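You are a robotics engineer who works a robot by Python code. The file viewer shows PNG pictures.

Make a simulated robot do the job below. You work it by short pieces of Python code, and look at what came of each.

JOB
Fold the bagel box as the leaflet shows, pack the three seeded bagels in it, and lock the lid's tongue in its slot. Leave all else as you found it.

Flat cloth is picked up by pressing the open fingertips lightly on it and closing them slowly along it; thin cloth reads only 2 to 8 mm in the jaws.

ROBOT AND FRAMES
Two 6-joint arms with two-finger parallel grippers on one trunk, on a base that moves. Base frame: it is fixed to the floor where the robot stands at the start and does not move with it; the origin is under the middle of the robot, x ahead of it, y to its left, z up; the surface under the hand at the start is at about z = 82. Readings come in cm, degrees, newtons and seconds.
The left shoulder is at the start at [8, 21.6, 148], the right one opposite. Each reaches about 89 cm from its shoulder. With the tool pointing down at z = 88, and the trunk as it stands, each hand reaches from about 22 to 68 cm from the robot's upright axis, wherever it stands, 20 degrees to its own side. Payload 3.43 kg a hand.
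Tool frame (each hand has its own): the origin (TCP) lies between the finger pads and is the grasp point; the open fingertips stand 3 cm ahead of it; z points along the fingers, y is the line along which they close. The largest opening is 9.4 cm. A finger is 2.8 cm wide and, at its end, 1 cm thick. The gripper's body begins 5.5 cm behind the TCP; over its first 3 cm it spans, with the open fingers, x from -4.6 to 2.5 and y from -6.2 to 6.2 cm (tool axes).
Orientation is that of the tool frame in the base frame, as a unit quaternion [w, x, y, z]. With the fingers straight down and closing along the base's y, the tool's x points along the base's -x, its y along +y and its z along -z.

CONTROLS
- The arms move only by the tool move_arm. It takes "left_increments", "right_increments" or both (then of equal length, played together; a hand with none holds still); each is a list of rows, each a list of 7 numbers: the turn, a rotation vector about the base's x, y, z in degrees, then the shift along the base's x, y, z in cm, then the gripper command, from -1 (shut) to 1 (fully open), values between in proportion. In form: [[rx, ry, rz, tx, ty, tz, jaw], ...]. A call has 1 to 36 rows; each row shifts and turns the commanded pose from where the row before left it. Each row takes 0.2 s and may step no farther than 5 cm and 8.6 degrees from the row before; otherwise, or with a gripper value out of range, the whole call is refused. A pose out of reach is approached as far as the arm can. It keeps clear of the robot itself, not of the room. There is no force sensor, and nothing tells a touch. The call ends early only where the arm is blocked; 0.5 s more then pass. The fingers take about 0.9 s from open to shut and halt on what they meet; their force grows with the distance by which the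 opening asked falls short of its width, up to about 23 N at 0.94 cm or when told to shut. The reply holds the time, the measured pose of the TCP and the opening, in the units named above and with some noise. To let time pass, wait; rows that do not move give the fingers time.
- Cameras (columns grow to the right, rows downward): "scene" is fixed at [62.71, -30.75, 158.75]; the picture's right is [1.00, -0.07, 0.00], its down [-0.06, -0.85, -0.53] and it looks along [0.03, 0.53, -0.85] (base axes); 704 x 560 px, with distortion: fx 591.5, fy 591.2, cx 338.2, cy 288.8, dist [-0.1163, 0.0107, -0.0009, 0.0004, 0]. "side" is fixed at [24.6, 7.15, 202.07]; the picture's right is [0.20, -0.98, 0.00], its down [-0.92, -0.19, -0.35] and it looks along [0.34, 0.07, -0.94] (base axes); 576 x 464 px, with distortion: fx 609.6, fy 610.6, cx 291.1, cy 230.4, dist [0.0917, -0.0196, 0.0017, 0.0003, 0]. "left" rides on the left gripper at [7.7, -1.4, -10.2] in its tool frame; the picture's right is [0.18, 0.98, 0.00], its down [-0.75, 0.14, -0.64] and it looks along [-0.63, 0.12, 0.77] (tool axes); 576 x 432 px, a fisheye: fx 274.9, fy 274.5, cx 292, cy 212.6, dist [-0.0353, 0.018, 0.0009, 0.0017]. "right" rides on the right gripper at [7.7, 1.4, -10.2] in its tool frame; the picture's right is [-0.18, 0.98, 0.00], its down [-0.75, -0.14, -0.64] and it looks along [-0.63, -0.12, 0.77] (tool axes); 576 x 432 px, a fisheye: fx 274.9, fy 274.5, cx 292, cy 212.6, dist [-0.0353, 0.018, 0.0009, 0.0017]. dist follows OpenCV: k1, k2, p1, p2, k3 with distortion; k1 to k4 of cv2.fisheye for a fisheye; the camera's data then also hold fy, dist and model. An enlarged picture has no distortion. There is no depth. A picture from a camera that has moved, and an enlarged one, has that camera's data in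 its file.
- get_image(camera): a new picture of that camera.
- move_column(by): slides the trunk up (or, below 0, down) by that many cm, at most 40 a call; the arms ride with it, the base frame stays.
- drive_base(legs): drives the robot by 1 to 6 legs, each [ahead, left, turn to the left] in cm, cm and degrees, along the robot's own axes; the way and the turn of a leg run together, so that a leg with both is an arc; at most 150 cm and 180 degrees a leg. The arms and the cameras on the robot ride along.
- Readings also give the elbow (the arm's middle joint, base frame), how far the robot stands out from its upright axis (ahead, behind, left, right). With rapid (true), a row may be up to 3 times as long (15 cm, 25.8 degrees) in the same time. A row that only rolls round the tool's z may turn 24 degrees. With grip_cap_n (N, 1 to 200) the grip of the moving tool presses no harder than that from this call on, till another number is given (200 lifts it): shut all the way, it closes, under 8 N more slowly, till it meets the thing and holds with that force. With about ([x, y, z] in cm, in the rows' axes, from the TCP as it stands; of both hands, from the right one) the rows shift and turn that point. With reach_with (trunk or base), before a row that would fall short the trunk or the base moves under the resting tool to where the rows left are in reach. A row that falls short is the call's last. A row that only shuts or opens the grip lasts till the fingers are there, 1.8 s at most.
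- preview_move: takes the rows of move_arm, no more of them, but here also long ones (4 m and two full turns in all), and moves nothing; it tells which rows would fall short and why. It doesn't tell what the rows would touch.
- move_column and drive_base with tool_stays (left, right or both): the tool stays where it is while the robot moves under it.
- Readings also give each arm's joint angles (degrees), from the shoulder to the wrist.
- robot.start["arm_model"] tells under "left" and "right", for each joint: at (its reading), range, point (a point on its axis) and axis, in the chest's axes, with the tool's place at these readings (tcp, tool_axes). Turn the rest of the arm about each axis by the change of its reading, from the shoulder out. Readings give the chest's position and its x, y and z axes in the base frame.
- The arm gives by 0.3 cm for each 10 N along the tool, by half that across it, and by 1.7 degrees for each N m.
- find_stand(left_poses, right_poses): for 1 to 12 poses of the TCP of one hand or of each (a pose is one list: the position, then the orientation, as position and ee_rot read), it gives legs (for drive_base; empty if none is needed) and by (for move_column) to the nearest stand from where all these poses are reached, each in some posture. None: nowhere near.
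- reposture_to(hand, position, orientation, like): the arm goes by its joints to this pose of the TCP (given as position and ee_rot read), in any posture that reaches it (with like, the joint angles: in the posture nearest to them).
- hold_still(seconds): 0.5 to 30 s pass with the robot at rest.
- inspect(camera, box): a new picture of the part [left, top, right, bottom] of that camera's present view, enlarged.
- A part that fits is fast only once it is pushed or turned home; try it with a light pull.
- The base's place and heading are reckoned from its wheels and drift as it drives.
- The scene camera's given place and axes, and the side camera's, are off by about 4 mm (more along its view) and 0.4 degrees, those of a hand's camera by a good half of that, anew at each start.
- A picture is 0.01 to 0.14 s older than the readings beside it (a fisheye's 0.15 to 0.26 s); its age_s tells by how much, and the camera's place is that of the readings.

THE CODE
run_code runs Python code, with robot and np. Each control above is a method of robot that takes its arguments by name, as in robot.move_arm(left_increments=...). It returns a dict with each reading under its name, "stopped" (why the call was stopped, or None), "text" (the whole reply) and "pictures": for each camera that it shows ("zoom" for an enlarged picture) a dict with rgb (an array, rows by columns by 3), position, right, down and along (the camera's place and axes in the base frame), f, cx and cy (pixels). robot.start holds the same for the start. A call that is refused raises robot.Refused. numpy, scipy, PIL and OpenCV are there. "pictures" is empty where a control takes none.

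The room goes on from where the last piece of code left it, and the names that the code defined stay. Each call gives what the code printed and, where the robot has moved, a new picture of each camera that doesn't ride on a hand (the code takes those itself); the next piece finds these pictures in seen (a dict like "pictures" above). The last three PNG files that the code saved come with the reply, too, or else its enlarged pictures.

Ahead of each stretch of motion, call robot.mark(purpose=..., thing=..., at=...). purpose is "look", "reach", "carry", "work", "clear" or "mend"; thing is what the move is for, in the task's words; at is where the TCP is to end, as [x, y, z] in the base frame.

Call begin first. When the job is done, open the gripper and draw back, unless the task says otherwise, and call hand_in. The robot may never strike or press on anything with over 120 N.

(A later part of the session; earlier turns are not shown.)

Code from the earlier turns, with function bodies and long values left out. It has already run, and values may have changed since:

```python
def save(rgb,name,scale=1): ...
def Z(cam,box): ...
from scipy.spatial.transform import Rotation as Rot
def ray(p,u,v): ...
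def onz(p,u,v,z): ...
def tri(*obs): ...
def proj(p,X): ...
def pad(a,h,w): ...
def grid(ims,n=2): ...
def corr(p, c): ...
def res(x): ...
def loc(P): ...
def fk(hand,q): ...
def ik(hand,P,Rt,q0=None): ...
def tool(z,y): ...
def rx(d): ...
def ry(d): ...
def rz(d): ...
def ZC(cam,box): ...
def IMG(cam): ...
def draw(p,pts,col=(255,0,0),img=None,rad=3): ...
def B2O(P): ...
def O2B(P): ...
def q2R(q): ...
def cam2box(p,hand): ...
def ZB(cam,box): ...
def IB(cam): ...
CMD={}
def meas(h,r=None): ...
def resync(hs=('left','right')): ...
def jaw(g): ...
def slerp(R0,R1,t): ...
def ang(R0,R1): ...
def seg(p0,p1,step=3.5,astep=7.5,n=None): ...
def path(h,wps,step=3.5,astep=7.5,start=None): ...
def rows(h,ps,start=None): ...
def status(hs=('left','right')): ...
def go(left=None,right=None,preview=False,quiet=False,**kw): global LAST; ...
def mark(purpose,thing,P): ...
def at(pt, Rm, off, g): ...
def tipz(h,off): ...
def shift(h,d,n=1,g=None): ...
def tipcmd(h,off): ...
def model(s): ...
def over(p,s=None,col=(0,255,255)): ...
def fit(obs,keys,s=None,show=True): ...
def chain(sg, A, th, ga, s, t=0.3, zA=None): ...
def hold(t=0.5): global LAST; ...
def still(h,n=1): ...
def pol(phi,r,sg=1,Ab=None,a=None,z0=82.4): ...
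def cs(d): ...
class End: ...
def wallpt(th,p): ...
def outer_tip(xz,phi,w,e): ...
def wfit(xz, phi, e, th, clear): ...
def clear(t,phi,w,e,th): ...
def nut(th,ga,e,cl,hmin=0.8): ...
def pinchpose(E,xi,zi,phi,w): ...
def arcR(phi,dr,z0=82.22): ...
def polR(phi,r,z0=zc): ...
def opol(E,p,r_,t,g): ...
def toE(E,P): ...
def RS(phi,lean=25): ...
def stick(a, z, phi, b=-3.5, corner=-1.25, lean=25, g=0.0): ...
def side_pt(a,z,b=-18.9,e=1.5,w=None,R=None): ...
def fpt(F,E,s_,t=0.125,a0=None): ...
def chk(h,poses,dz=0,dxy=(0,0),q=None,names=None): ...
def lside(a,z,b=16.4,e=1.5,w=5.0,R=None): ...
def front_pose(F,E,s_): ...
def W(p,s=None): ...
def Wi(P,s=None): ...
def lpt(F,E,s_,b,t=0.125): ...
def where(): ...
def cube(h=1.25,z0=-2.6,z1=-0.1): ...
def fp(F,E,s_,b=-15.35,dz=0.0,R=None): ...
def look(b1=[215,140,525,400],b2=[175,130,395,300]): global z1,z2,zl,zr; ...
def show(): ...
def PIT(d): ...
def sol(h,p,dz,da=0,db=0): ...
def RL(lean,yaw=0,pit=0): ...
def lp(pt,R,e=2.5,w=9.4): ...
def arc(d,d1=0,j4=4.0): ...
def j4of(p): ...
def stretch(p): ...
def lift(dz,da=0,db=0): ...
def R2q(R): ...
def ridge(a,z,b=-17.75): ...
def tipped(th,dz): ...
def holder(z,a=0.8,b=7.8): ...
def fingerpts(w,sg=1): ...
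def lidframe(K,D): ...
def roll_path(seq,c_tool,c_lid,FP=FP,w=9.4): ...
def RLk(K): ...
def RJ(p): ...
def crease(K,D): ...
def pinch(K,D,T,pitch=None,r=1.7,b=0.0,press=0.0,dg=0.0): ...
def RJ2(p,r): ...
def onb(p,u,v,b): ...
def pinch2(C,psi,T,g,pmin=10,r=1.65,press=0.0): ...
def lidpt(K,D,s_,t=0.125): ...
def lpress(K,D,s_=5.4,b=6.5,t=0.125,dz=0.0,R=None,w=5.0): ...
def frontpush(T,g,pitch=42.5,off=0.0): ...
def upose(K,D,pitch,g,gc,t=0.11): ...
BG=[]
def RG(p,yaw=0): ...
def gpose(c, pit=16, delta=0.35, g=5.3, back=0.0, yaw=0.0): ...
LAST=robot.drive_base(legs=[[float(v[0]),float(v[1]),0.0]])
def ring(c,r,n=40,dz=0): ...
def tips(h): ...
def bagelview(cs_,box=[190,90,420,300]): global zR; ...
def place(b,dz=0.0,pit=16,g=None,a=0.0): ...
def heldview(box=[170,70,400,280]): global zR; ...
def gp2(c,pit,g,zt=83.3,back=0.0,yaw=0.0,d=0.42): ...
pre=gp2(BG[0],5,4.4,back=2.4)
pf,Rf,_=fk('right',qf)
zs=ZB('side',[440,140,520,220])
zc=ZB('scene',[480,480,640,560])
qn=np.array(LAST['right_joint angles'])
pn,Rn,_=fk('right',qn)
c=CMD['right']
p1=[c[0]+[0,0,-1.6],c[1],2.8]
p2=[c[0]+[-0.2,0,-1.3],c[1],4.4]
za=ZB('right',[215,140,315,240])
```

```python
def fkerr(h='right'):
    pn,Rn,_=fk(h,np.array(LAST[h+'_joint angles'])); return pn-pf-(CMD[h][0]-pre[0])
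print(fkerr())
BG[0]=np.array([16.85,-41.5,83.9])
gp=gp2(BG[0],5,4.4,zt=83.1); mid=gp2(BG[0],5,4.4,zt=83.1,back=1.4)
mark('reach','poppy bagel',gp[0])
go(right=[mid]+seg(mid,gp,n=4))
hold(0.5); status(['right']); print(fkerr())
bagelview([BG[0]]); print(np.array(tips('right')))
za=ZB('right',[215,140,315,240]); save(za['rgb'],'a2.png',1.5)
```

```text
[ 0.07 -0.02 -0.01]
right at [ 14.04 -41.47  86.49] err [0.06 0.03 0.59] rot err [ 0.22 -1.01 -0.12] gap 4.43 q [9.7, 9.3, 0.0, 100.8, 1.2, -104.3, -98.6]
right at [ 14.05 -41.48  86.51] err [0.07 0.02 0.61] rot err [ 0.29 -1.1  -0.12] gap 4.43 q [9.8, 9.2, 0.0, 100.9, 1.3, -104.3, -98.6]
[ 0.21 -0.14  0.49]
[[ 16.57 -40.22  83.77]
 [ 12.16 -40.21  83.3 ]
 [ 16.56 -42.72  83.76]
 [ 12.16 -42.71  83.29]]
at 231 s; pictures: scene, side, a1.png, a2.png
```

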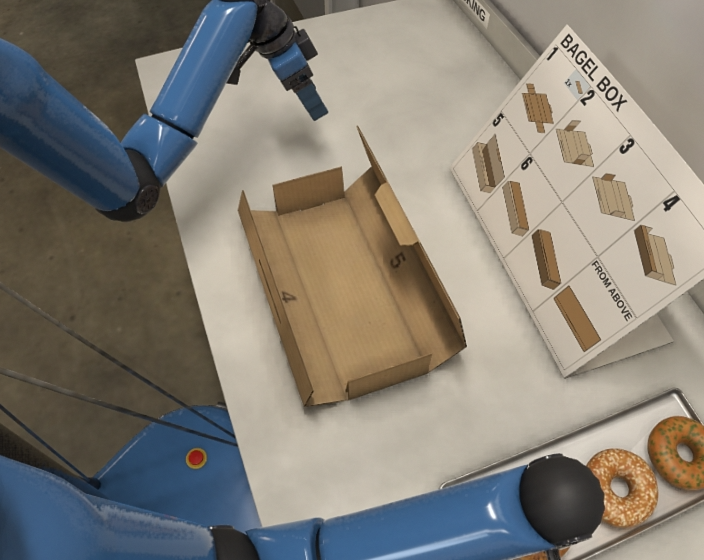

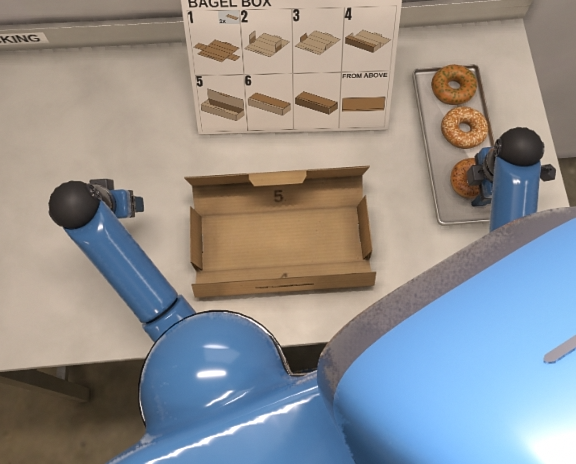

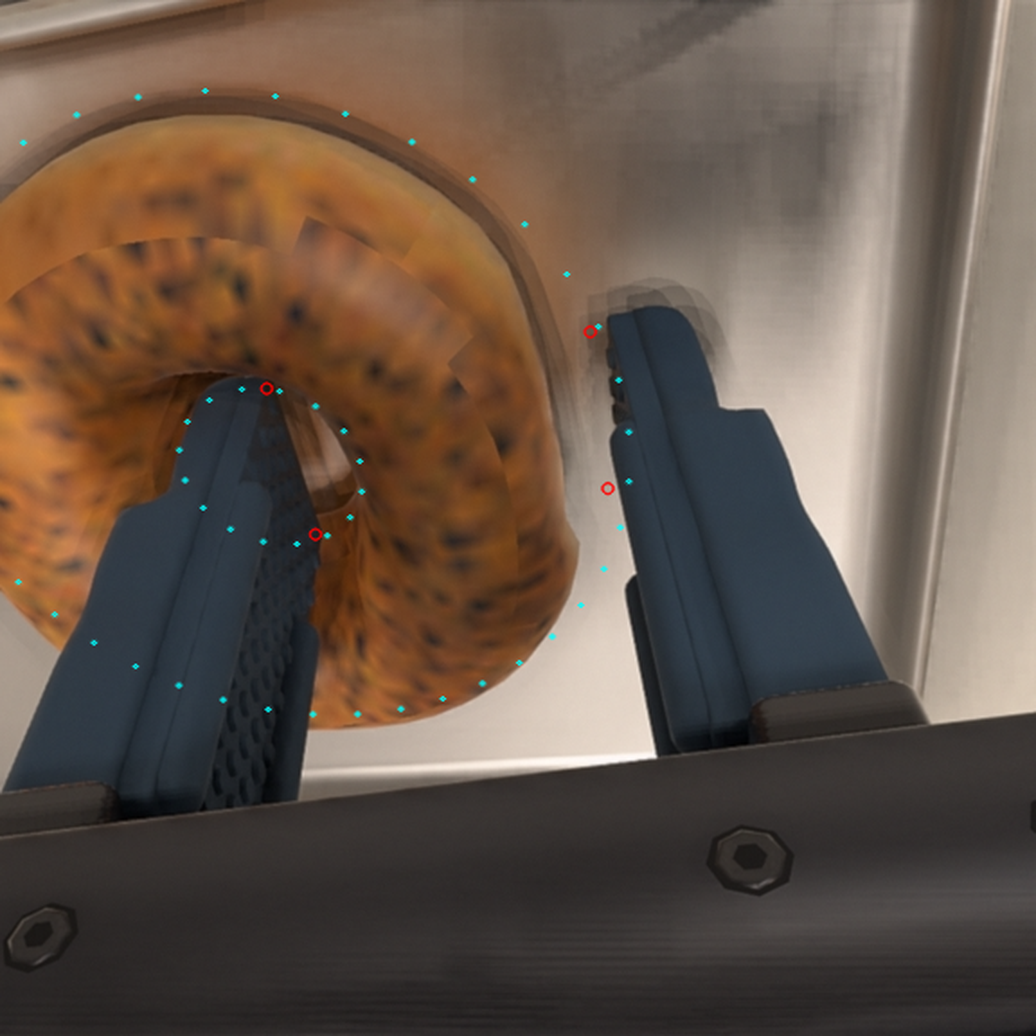

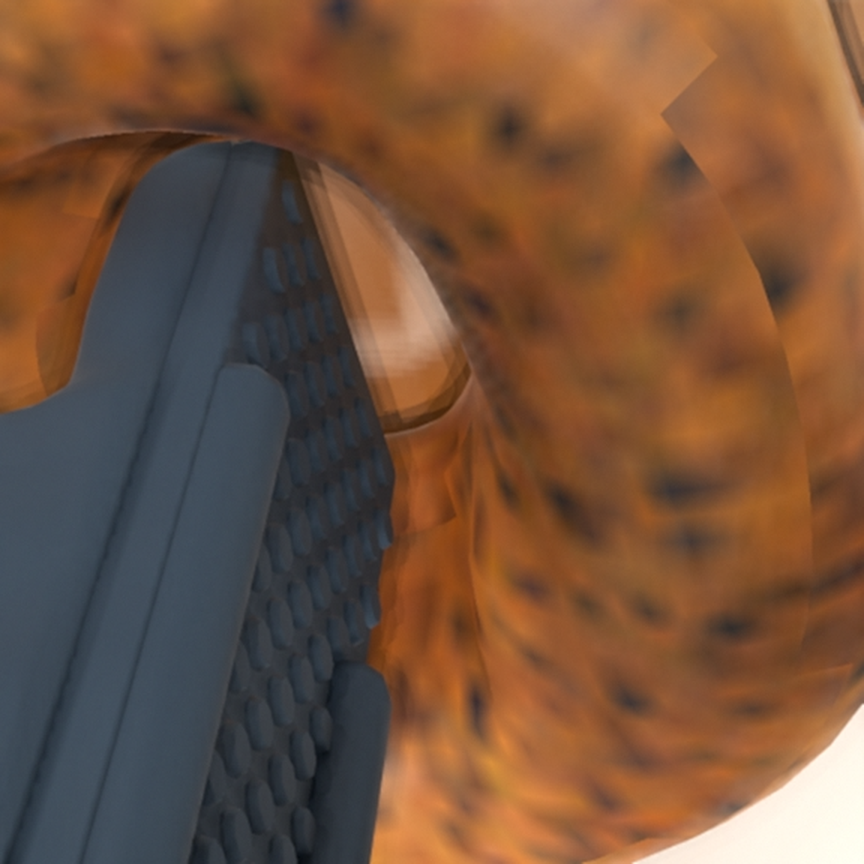

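```python
c=CMD['right']
up=[c[0]+[-0.15,0,3.0],c[1],4.4]
over0=[np.array([17.15,-41.5,89.3]),RG(2),9.4]
mark('mend','poppy bagel',over0[0])
ps=seg(c,up,n=3)+seg(up,over0,n=4)+[over0]*2
go(right=ps,preview=True)
go(right=ps)
hold(0.5); status(['right']); print(fkerr())
bagelview([BG[0]],box=[150,80,430,290]); print(np.array(tips('right')))
```

```text
9 rows every row is in reach
right at [ 17.27 -41.36  89.24] err [ 0.12  0.14 -0.06] rot err [ 0.24 -0.41 -0.24] gap 9.38 q [8.7, 17.0, 0.0, 95.6, 0.7, -110.3, -97.7]
right at [ 17.27 -41.36  89.23] err [ 0.12  0.14 -0.07] rot err [ 0.24 -0.41 -0.15] gap 9.38 q [8.7, 17.0, 0.0, 95.7, 0.7, -110.3, -97.7]
[ 0.2  -0.01  0.01]
[[ 22.09 -40.11  86.43]
 [ 12.72 -40.08  86.04]
 [ 22.08 -42.61  86.42]
 [ 12.71 -42.58  86.03]]
at 233 s; pictures: scene, side, a1.png
```

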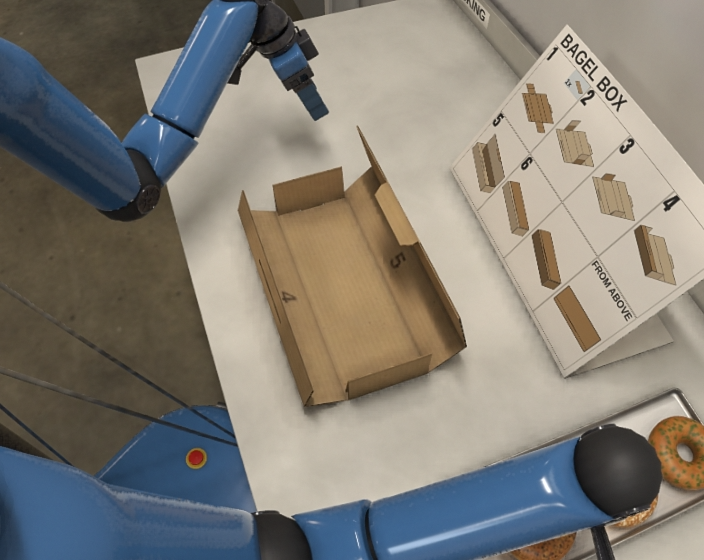

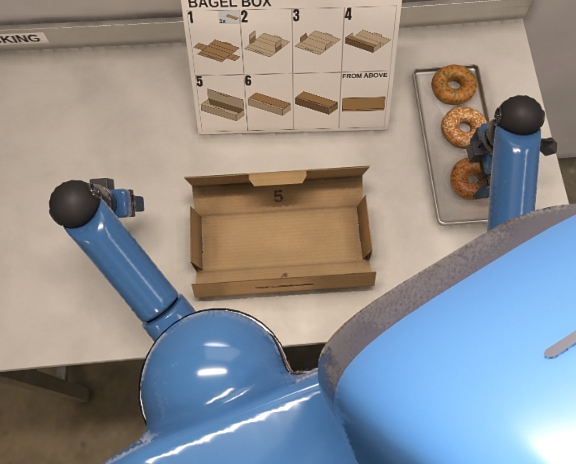

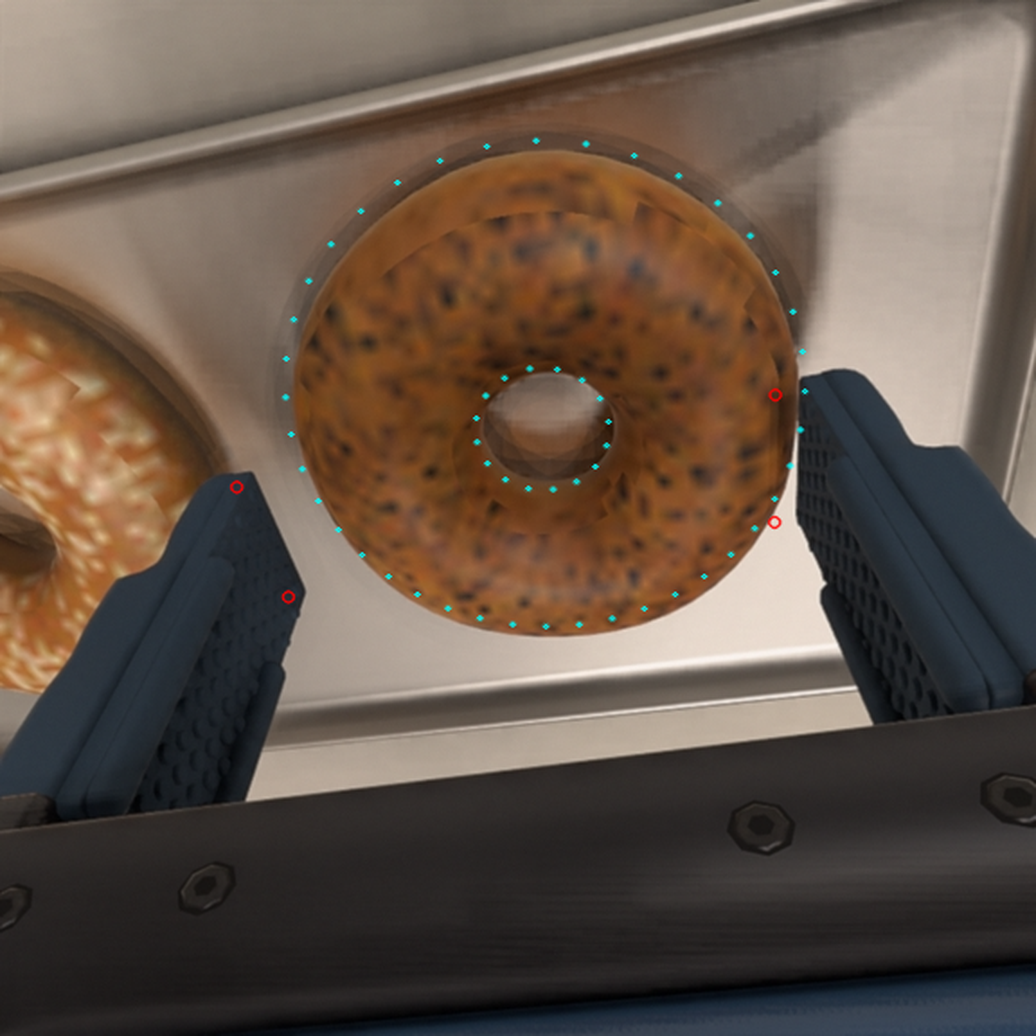

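```python
BG[0]=np.array([17.06,-41.34,83.9])
g1=[np.array([16.99,-38.1,89.0]),RG(2),9.4]; g2=[np.array([16.99,-38.1,87.6]),RG(2),9.4]
mark('reach','poppy bagel',[16.99,-38.1,85.95])
go(right=seg(CMD['right'],g1,n=2)+seg(g1,g2,n=2))
hold(0.5); status(['right']); print(fkerr())
def tips(h):
    P_,R_=meas(h); g=LAST[h+'_finger_gap']/2+0.1
    return [P_+R_@np.array([x,y,3]) for x in(-1.37,1.37) for y in(-g,g)]
bagelview([BG[0]],box=[140,30,420,270]); print(np.array(tips('right')))
```

```text
right at [ 16.88 -37.87  87.57] err [-0.11  0.23 -0.03] rot err [ 0.33 -0.34 -0.15] gap 9.38 q [4.4, 15.4, 0.0, 94.7, 0.5, -107.9, -93.5]
right at [ 16.86 -37.91  87.54] err [-0.13  0.19 -0.06] rot err [ 0.33 -0.34 -0.15] gap 9.38 q [4.4, 15.4, 0.0, 94.7, 0.5, -107.8, -93.5]
[ 0.12 -0.02 -0.08]
[[ 21.78 -36.54  84.75]
 [ 12.2  -36.51  84.36]
 [ 21.77 -39.28  84.73]
 [ 12.2  -39.25  84.34]]
at 235 s; pictures: scene, side, a1.png
```

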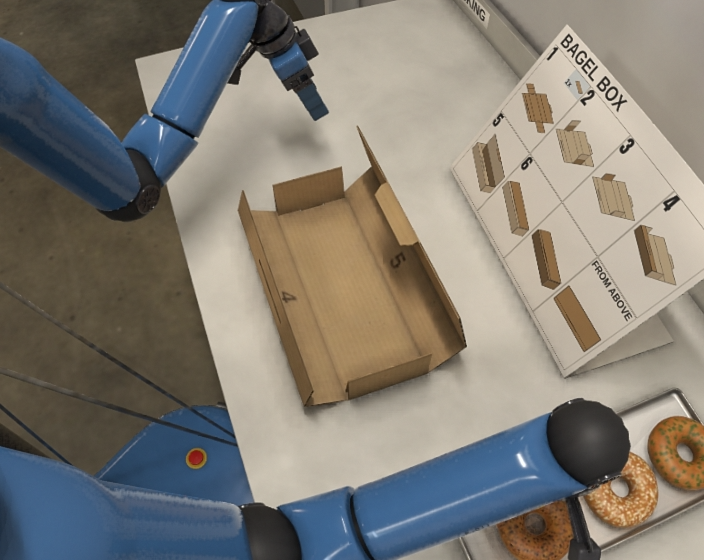

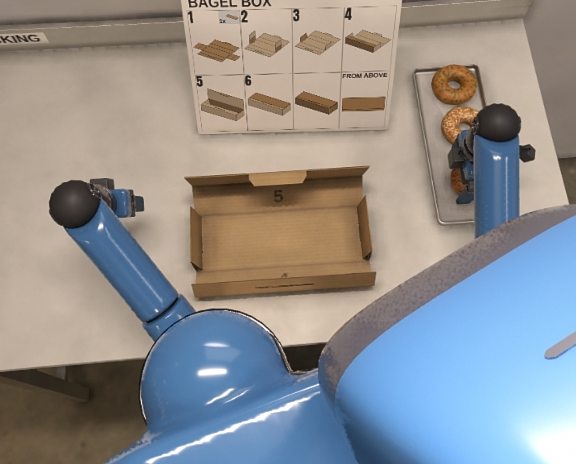

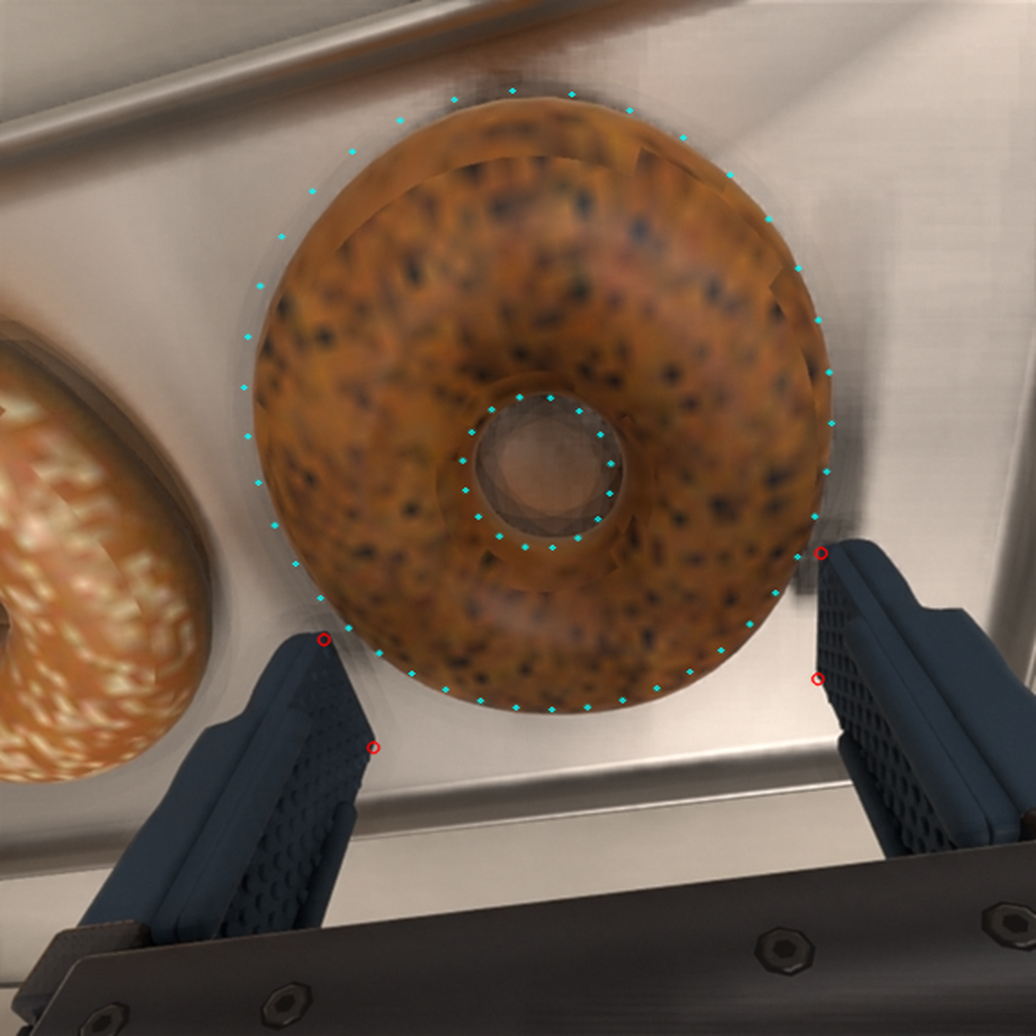

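```python
g3=[np.array([16.96,-38.3,85.95]),RG(2),9.4]
go(right=seg(CMD['right'],g3,n=4))
hold(0.5); status(['right']); print(fkerr())
BG[0]=np.array([16.95,-41.34,83.9])
bagelview([BG[0]],box=[140,30,420,270]); print(np.array(tips('right')))
```

```text
right at [ 17.07 -38.26  85.82] err [ 0.11  0.04 -0.13] rot err [ 0.33 -0.34 -0.15] gap 9.38 q [4.7, 14.9, 0.0, 92.6, 0.5, -105.1, -93.9]
right at [ 17.08 -38.26  85.82] err [ 0.12  0.04 -0.13] rot err [ 0.24 -0.41 -0.24] gap 9.38 q [4.7, 14.8, 0.0, 92.6, 0.5, -105.1, -93.9]
[ 0.1  -0.05 -0.04]
[[ 21.99 -36.9   83.03]
 [ 12.42 -36.86  82.63]
 [ 21.98 -39.64  83.02]
 [ 12.41 -39.6   82.62]]
at 237 s; pictures: scene, side, a1.png
```

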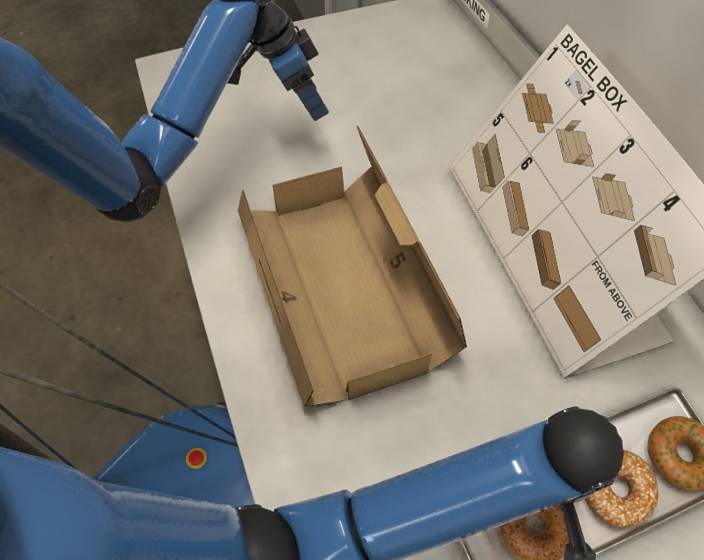

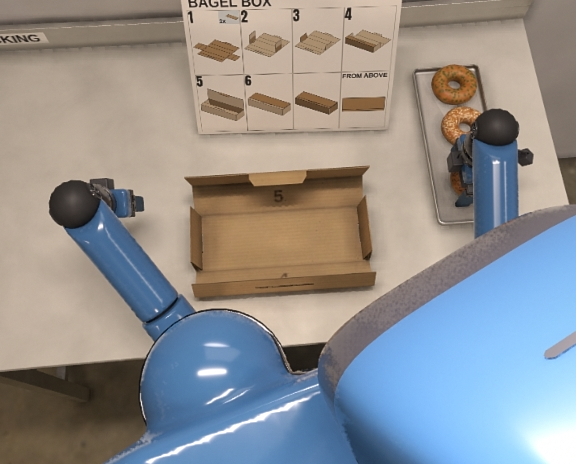

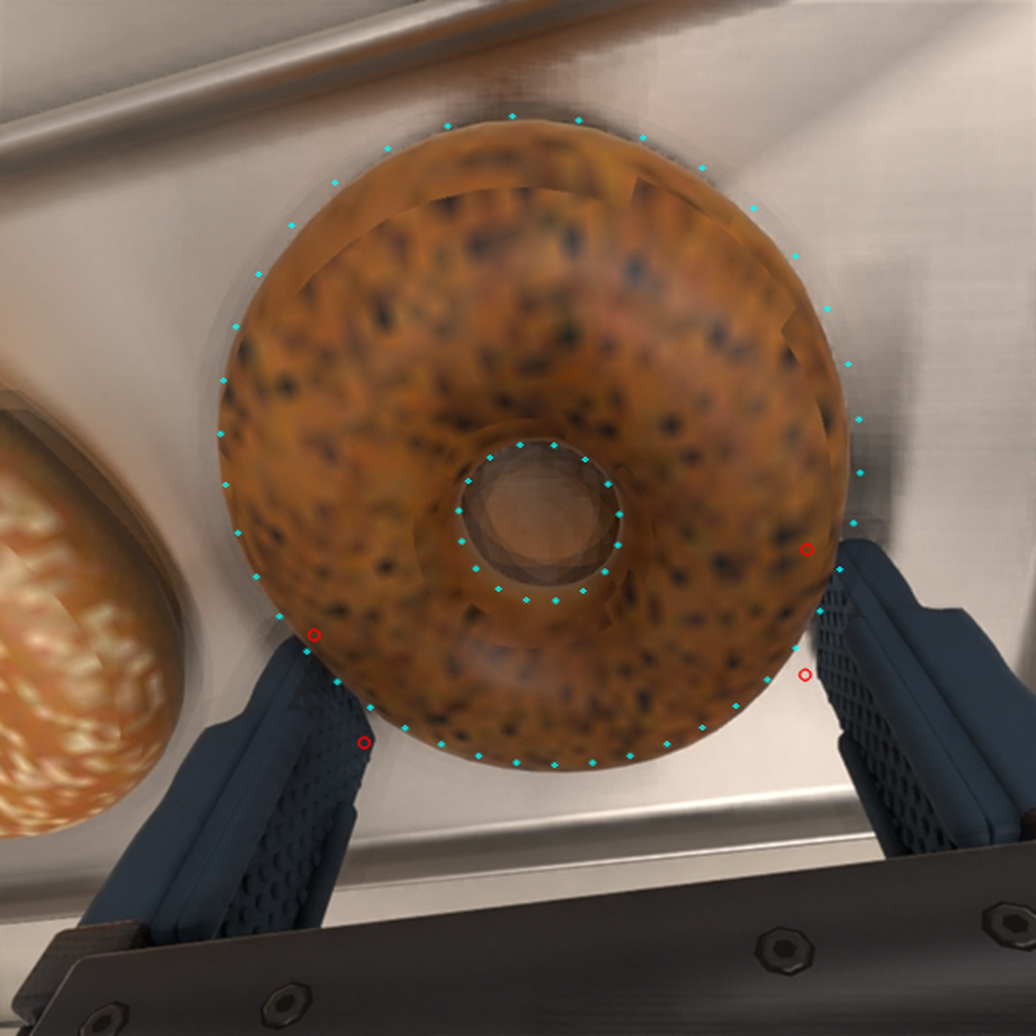

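```python
c=CMD['right']
go(right=[[c[0],c[1],g] for g in (9.0,8.65,8.3,8.3)])
hold(0.5); status(['right'])
bagelview([BG[0]],box=[140,30,420,270])
```

```text
right at [ 17.13 -38.28  85.82] err [ 0.17  0.02 -0.13] rot err [ 0.26 -0.24 -0.24] gap 8.21 q [4.7, 15.1, 0.0, 92.2, 0.5, -105.1, -93.8]
right at [ 17.06 -38.26  85.93] err [ 0.1   0.04 -0.02] rot err [ 0.26 -0.24 -0.24] gap 8.6 q [4.8, 15.0, 0.0, 92.3, 0.5, -105.1, -94.0]
at 239 s; pictures: scene, side, a1.png
```

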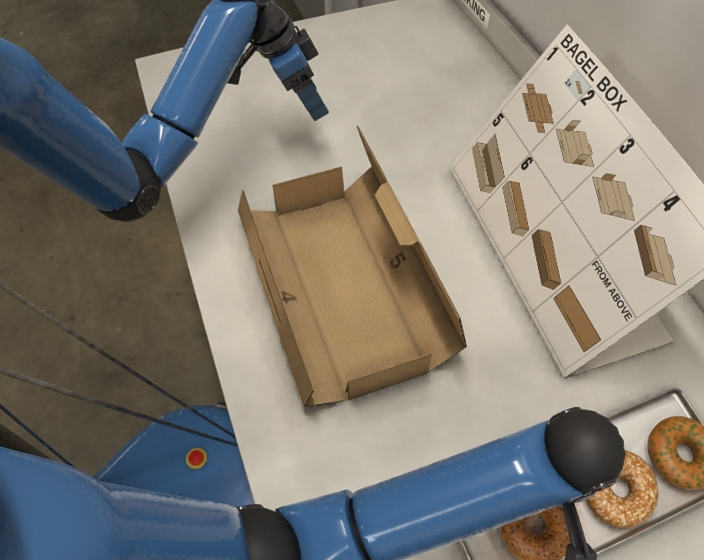

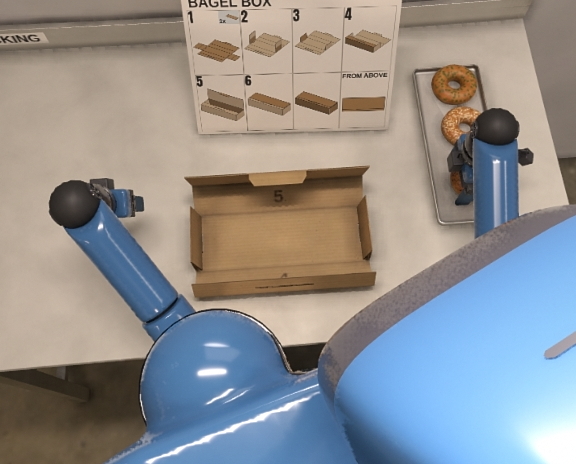

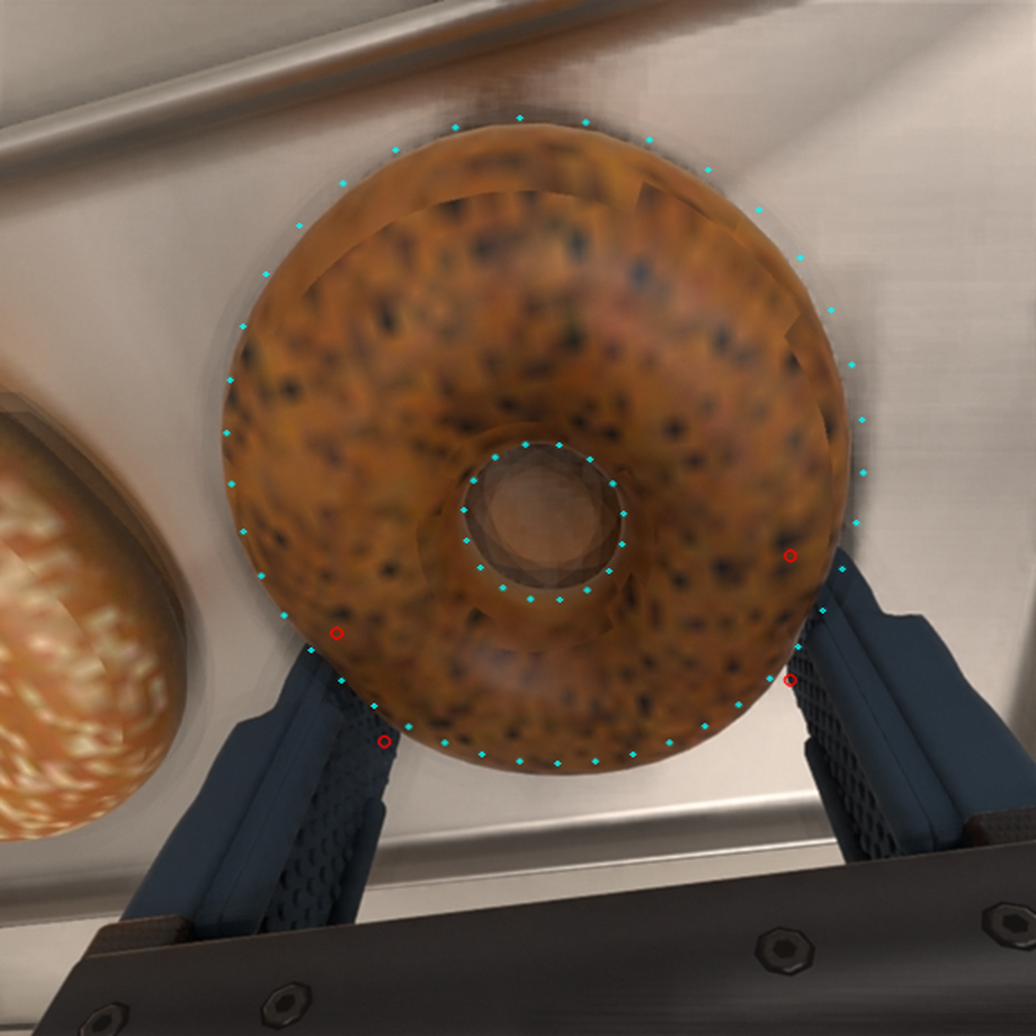

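```python
hold(0.5); print(LAST['right_finger_gap'])
mark('carry','poppy bagel',CMD['right'][0]+[0,0,2.2])
go(right=shift('right',[0,0,2.2],n=3))
hold(0.5); status(['right'])
bagelview([BG[0]+[0,0,2.2]],box=[140,30,420,270])
```

```text
8.35
right at [ 16.91 -38.26  88.04] err [-0.05  0.04 -0.11] rot err [ 0.24 -0.41 -0.15] gap 8.28 q [4.7, 15.7, 0.0, 95.4, 0.5, -108.8, -93.8]
right at [ 16.91 -38.26  88.04] err [-0.05  0.04 -0.11] rot err [ 0.24 -0.41 -0.15] gap 8.28 q [4.7, 15.7, 0.0, 95.4, 0.5, -108.8, -93.8]
at 241 s; pictures: scene, side, a1.png
```

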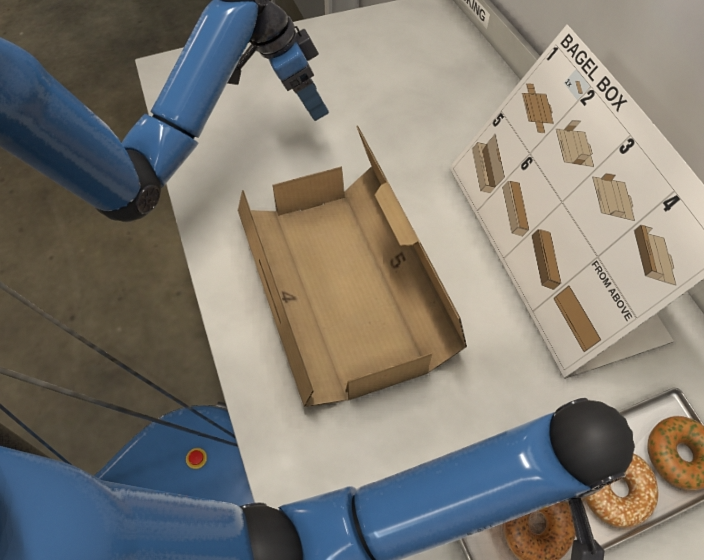

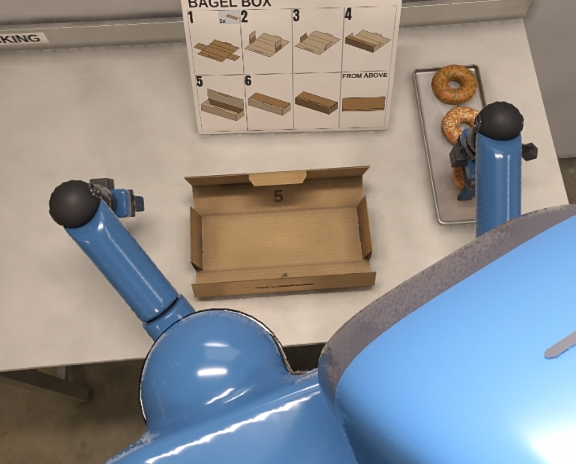

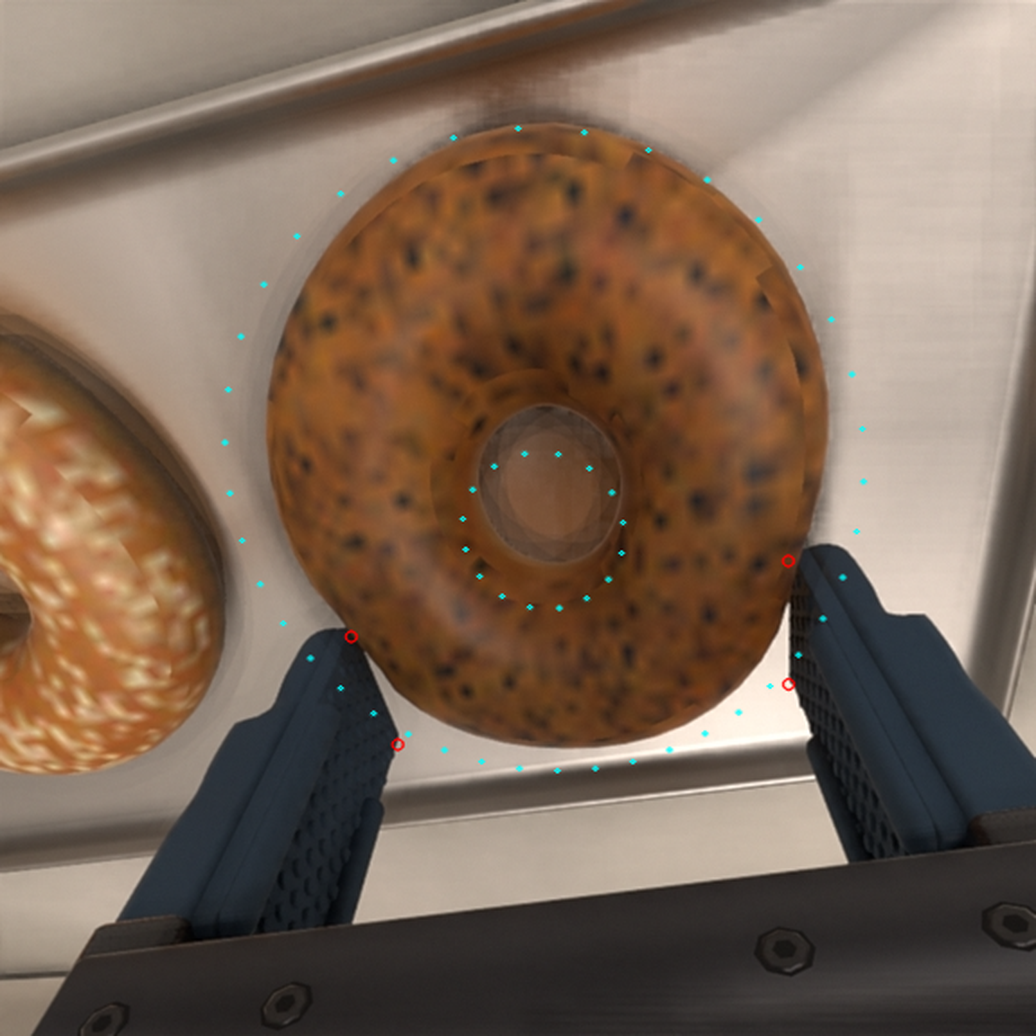

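```python
c=CMD['right']
mark('mend','poppy bagel',g3[0])
d=[g3[0]+[0,-0.1,0],g3[1],8.3]
go(right=seg(c,d,n=3))
go(right=[[d[0],d[1],5.5]]*4,grip_cap_n=8)
for i in range(2):
    hold(0.5); print(LAST['right_finger_gap'])
bagelview([BG[0]],box=[140,30,420,270])
```

```text
right at [ 16.96 -38.27  85.97] err [-0.    0.13  0.02] rot err [ 0.24 -0.41 -0.15] gap 8.28 q [4.8, 15.0, 0.0, 92.6, 0.5, -105.3, -94.0]
right at [ 16.96 -38.23  85.96] err [0.   0.17 0.01] rot err [ 0.18 -0.16  0.1 ] gap 5.7 q [4.7, 15.0, 0.0, 92.6, 0.4, -105.3, -94.2]
5.7
5.7
at 248 s; pictures: scene, side, a1.png
```

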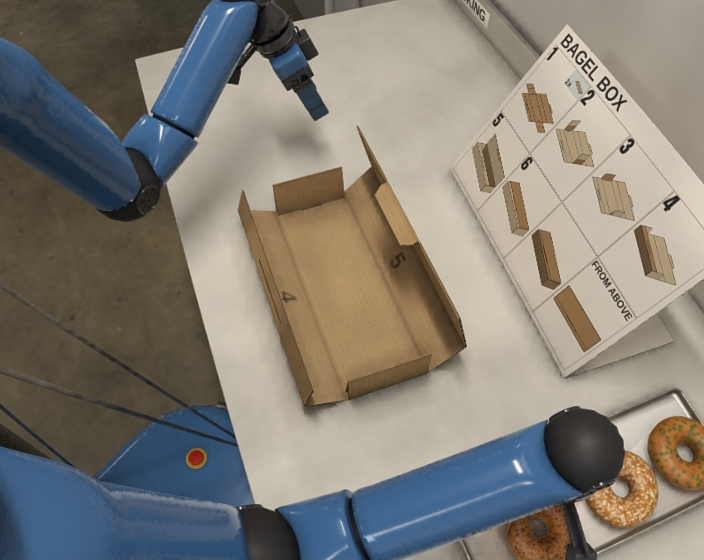

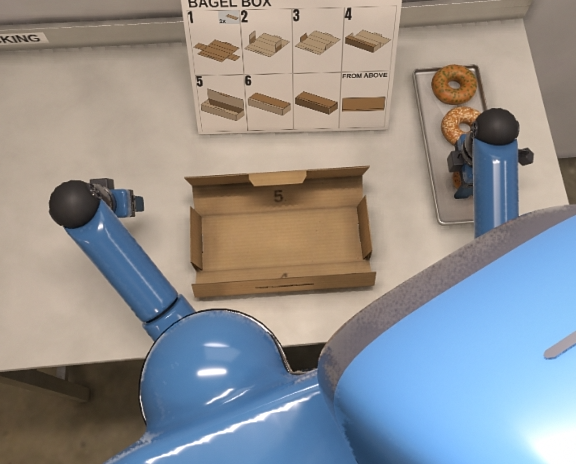

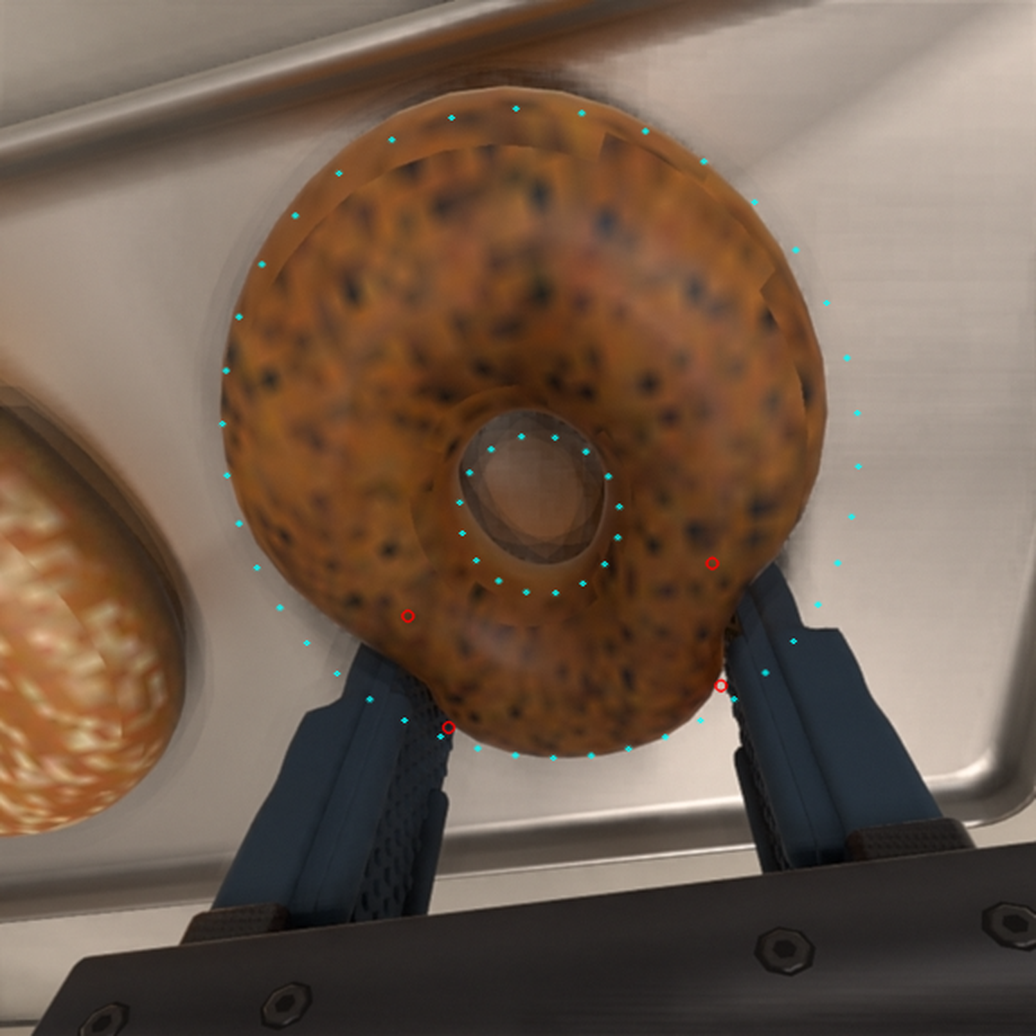

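```python
mark('carry','poppy bagel',CMD['right'][0]+[0,0,2.2])
go(right=shift('right',[0,0,2.2],n=3))
hold(0.5); status(['right'])
bagelview([BG[0]+[0,-0.4,2.2]],box=[140,30,420,270])
```

```text
right at [ 16.99 -38.41  88.11] err [ 0.03 -0.01 -0.04] rot err [ 0.18 -0.16  0.1 ] gap 5.72 q [4.8, 15.8, 0.0, 95.5, 0.4, -109.0, -94.2]
right at [ 16.99 -38.4   88.1 ] err [ 0.03 -0.   -0.05] rot err [ 0.18 -0.16  0.1 ] gap 5.72 q [4.8, 15.8, 0.0, 95.4, 0.4, -109.0, -94.2]
at 250 s; pictures: scene, side, a1.png
```

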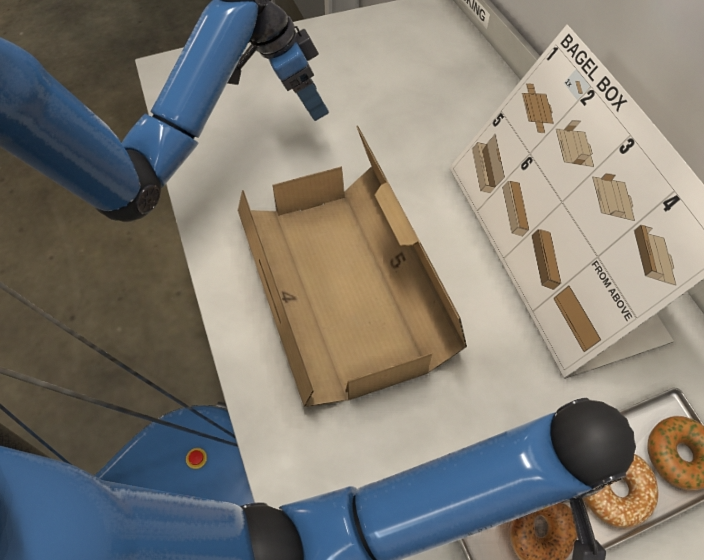

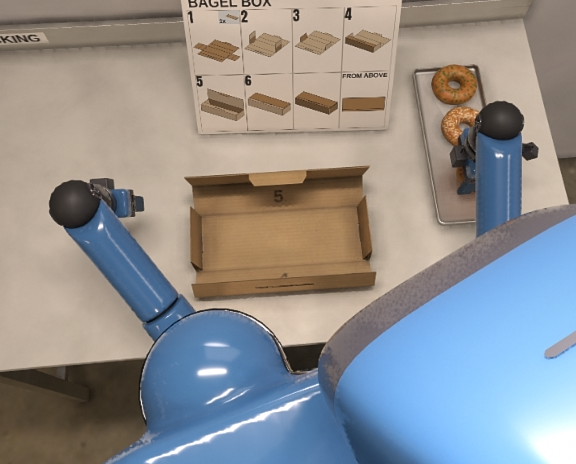

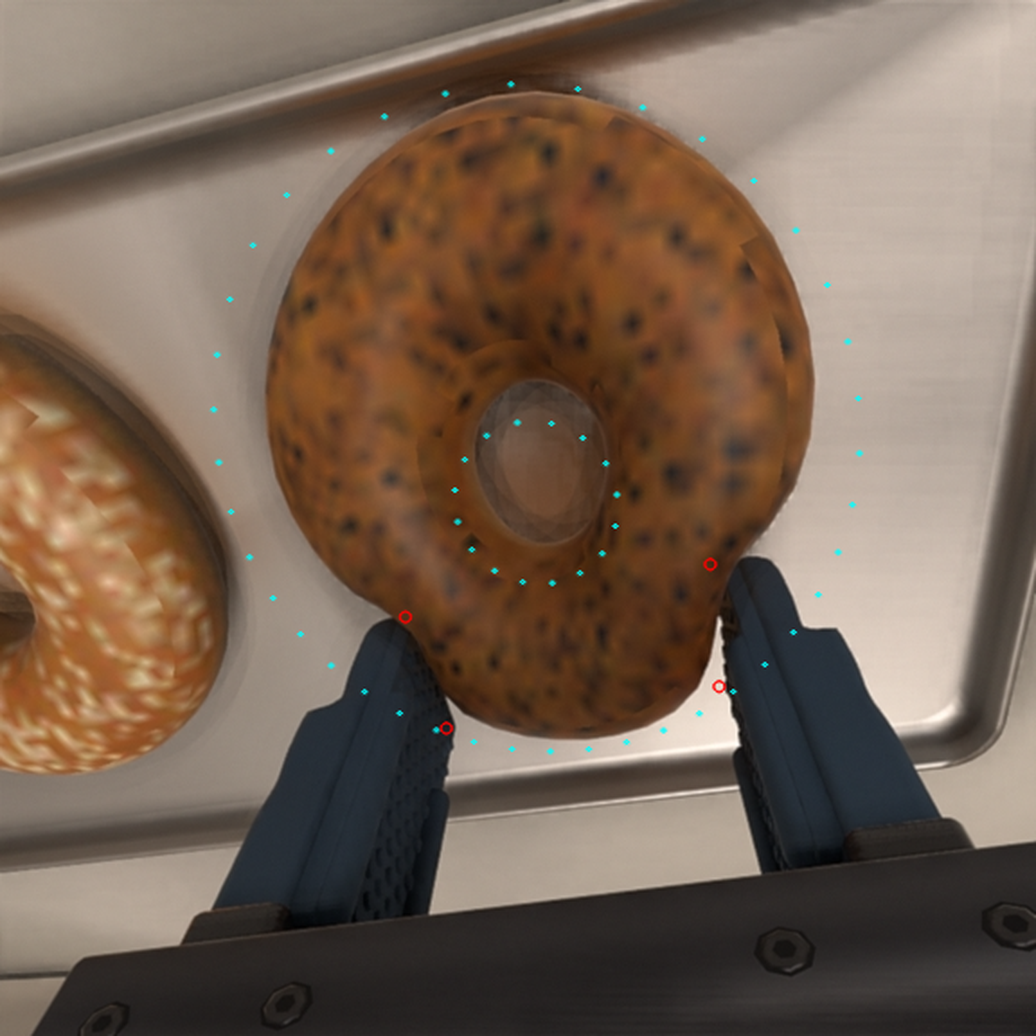

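```python
c=CMD['right']
dn=[c[0]+[0,0,-2.1],c[1],5.5]
ov=[np.array([17.05,-41.7,88.5]),RG(0),9.4]
mark('mend','poppy bagel',ov[0])
go(right=seg(c,dn,n=3),quiet=True)
op=[dn[0]+[0,0.1,0.1],dn[1],9.4]
up=[np.array([17.0,-38.5,88.0]),RG(1),9.4]
go(right=[op,op]+seg(op,up,n=3)+seg(up,ov,n=3),grip_cap_n=200)
hold(0.5); status(['right']); print(fkerr())
BG[0]=np.array([17.1,-41.75,83.9])
bagelview([BG[0]],box=[150,80,430,290]); print(np.array(tips('right')))
```

```text
right at [ 17.13 -41.76  88.38] err [ 0.08 -0.06 -0.12] rot err [ 0.23 -0.11  0.01] gap 9.4 q [9.0, 17.7, 0.0, 93.3, 0.4, -110.9, -98.4]
right at [ 17.16 -41.79  88.33] err [ 0.11 -0.09 -0.17] rot err [ 0.23 -0.11  0.01] gap 9.4 q [9.0, 17.8, 0.0, 93.1, 0.3, -110.8, -98.4]
[ 0.15 -0.17  0.02]
[[ 21.97 -40.41  85.35]
 [ 12.37 -40.41  85.33]
 [ 21.97 -43.15  85.33]
 [ 12.37 -43.15  85.31]]
at 253 s; pictures: scene, side, a1.png
```

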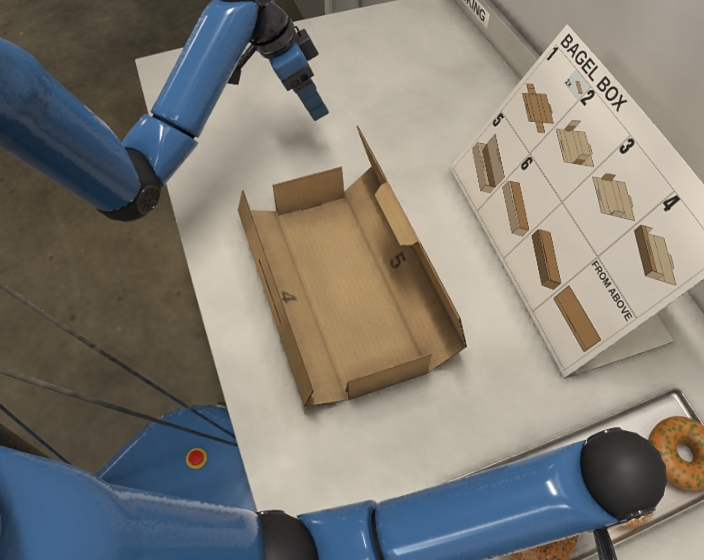

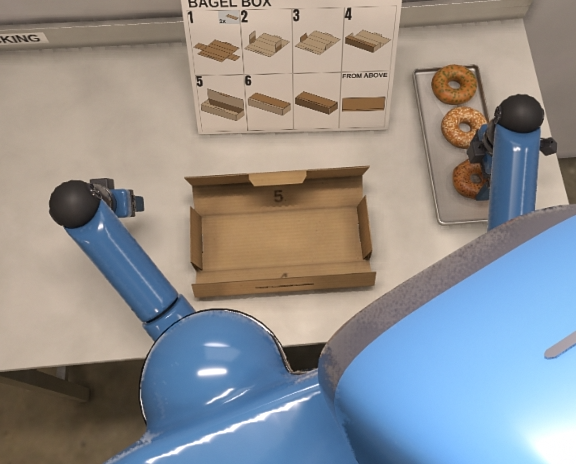

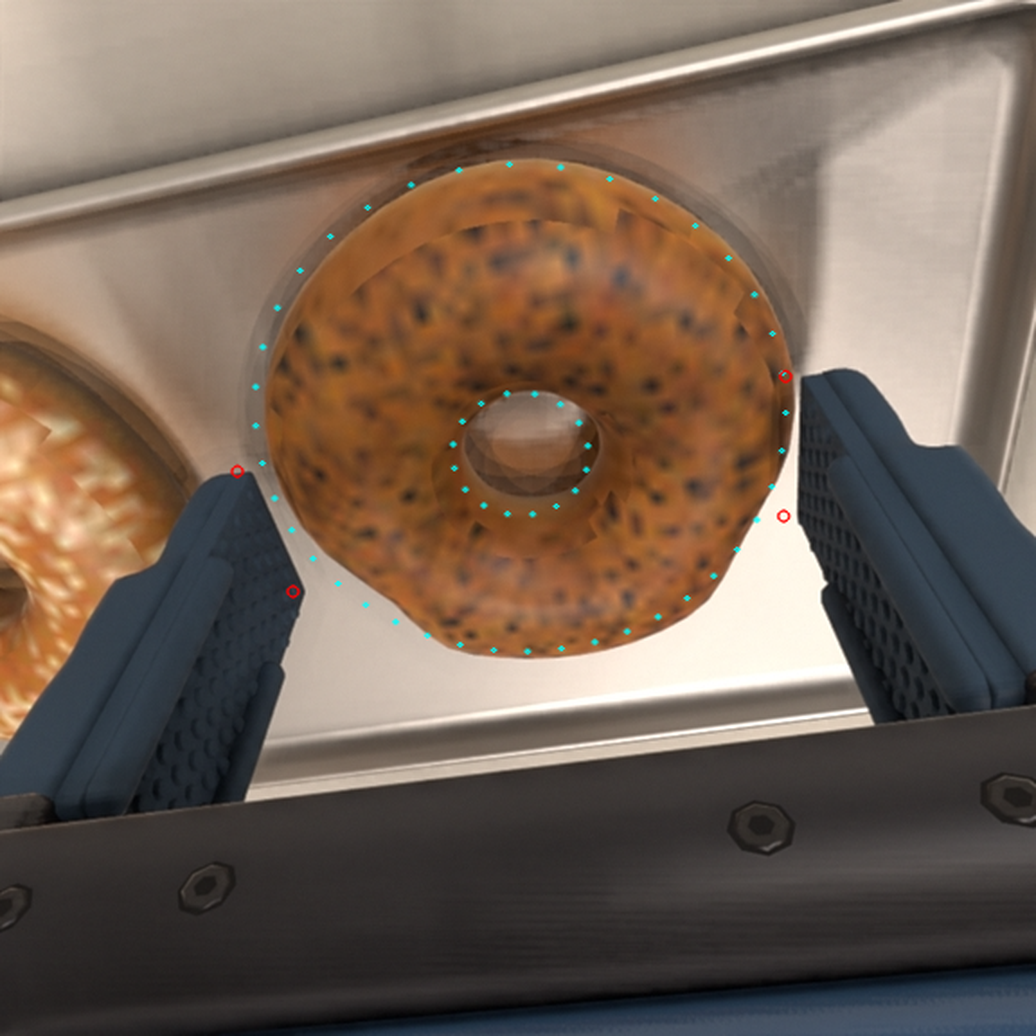

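```python
mark('reach','poppy bagel',[17.05,-41.7,85.9])
go(right=shift('right',[0,0,-1.5],n=4)); print(fkerr())
if fkerr()[2]<0.25:
    go(right=shift('right',[0,0,-0.6],n=2)); print(fkerr())
hold(0.5)
bagelview([BG[0]],box=[150,80,430,290]); print(np.array(tips('right')))
```

```text
right at [ 17.09 -41.67  87.03] err [0.04 0.03 0.03] rot err [ 0.23 -0.11  0.01] gap 9.4 q [8.9, 17.3, 0.0, 91.5, 0.3, -108.6, -98.4]
[ 0.18 -0.09  0.25]
[[ 21.89 -40.27  84.  ]
 [ 12.29 -40.28  83.98]
 [ 21.89 -43.01  83.98]
 [ 12.29 -43.02  83.96]]
at 255 s; pictures: scene, side, a1.png
```

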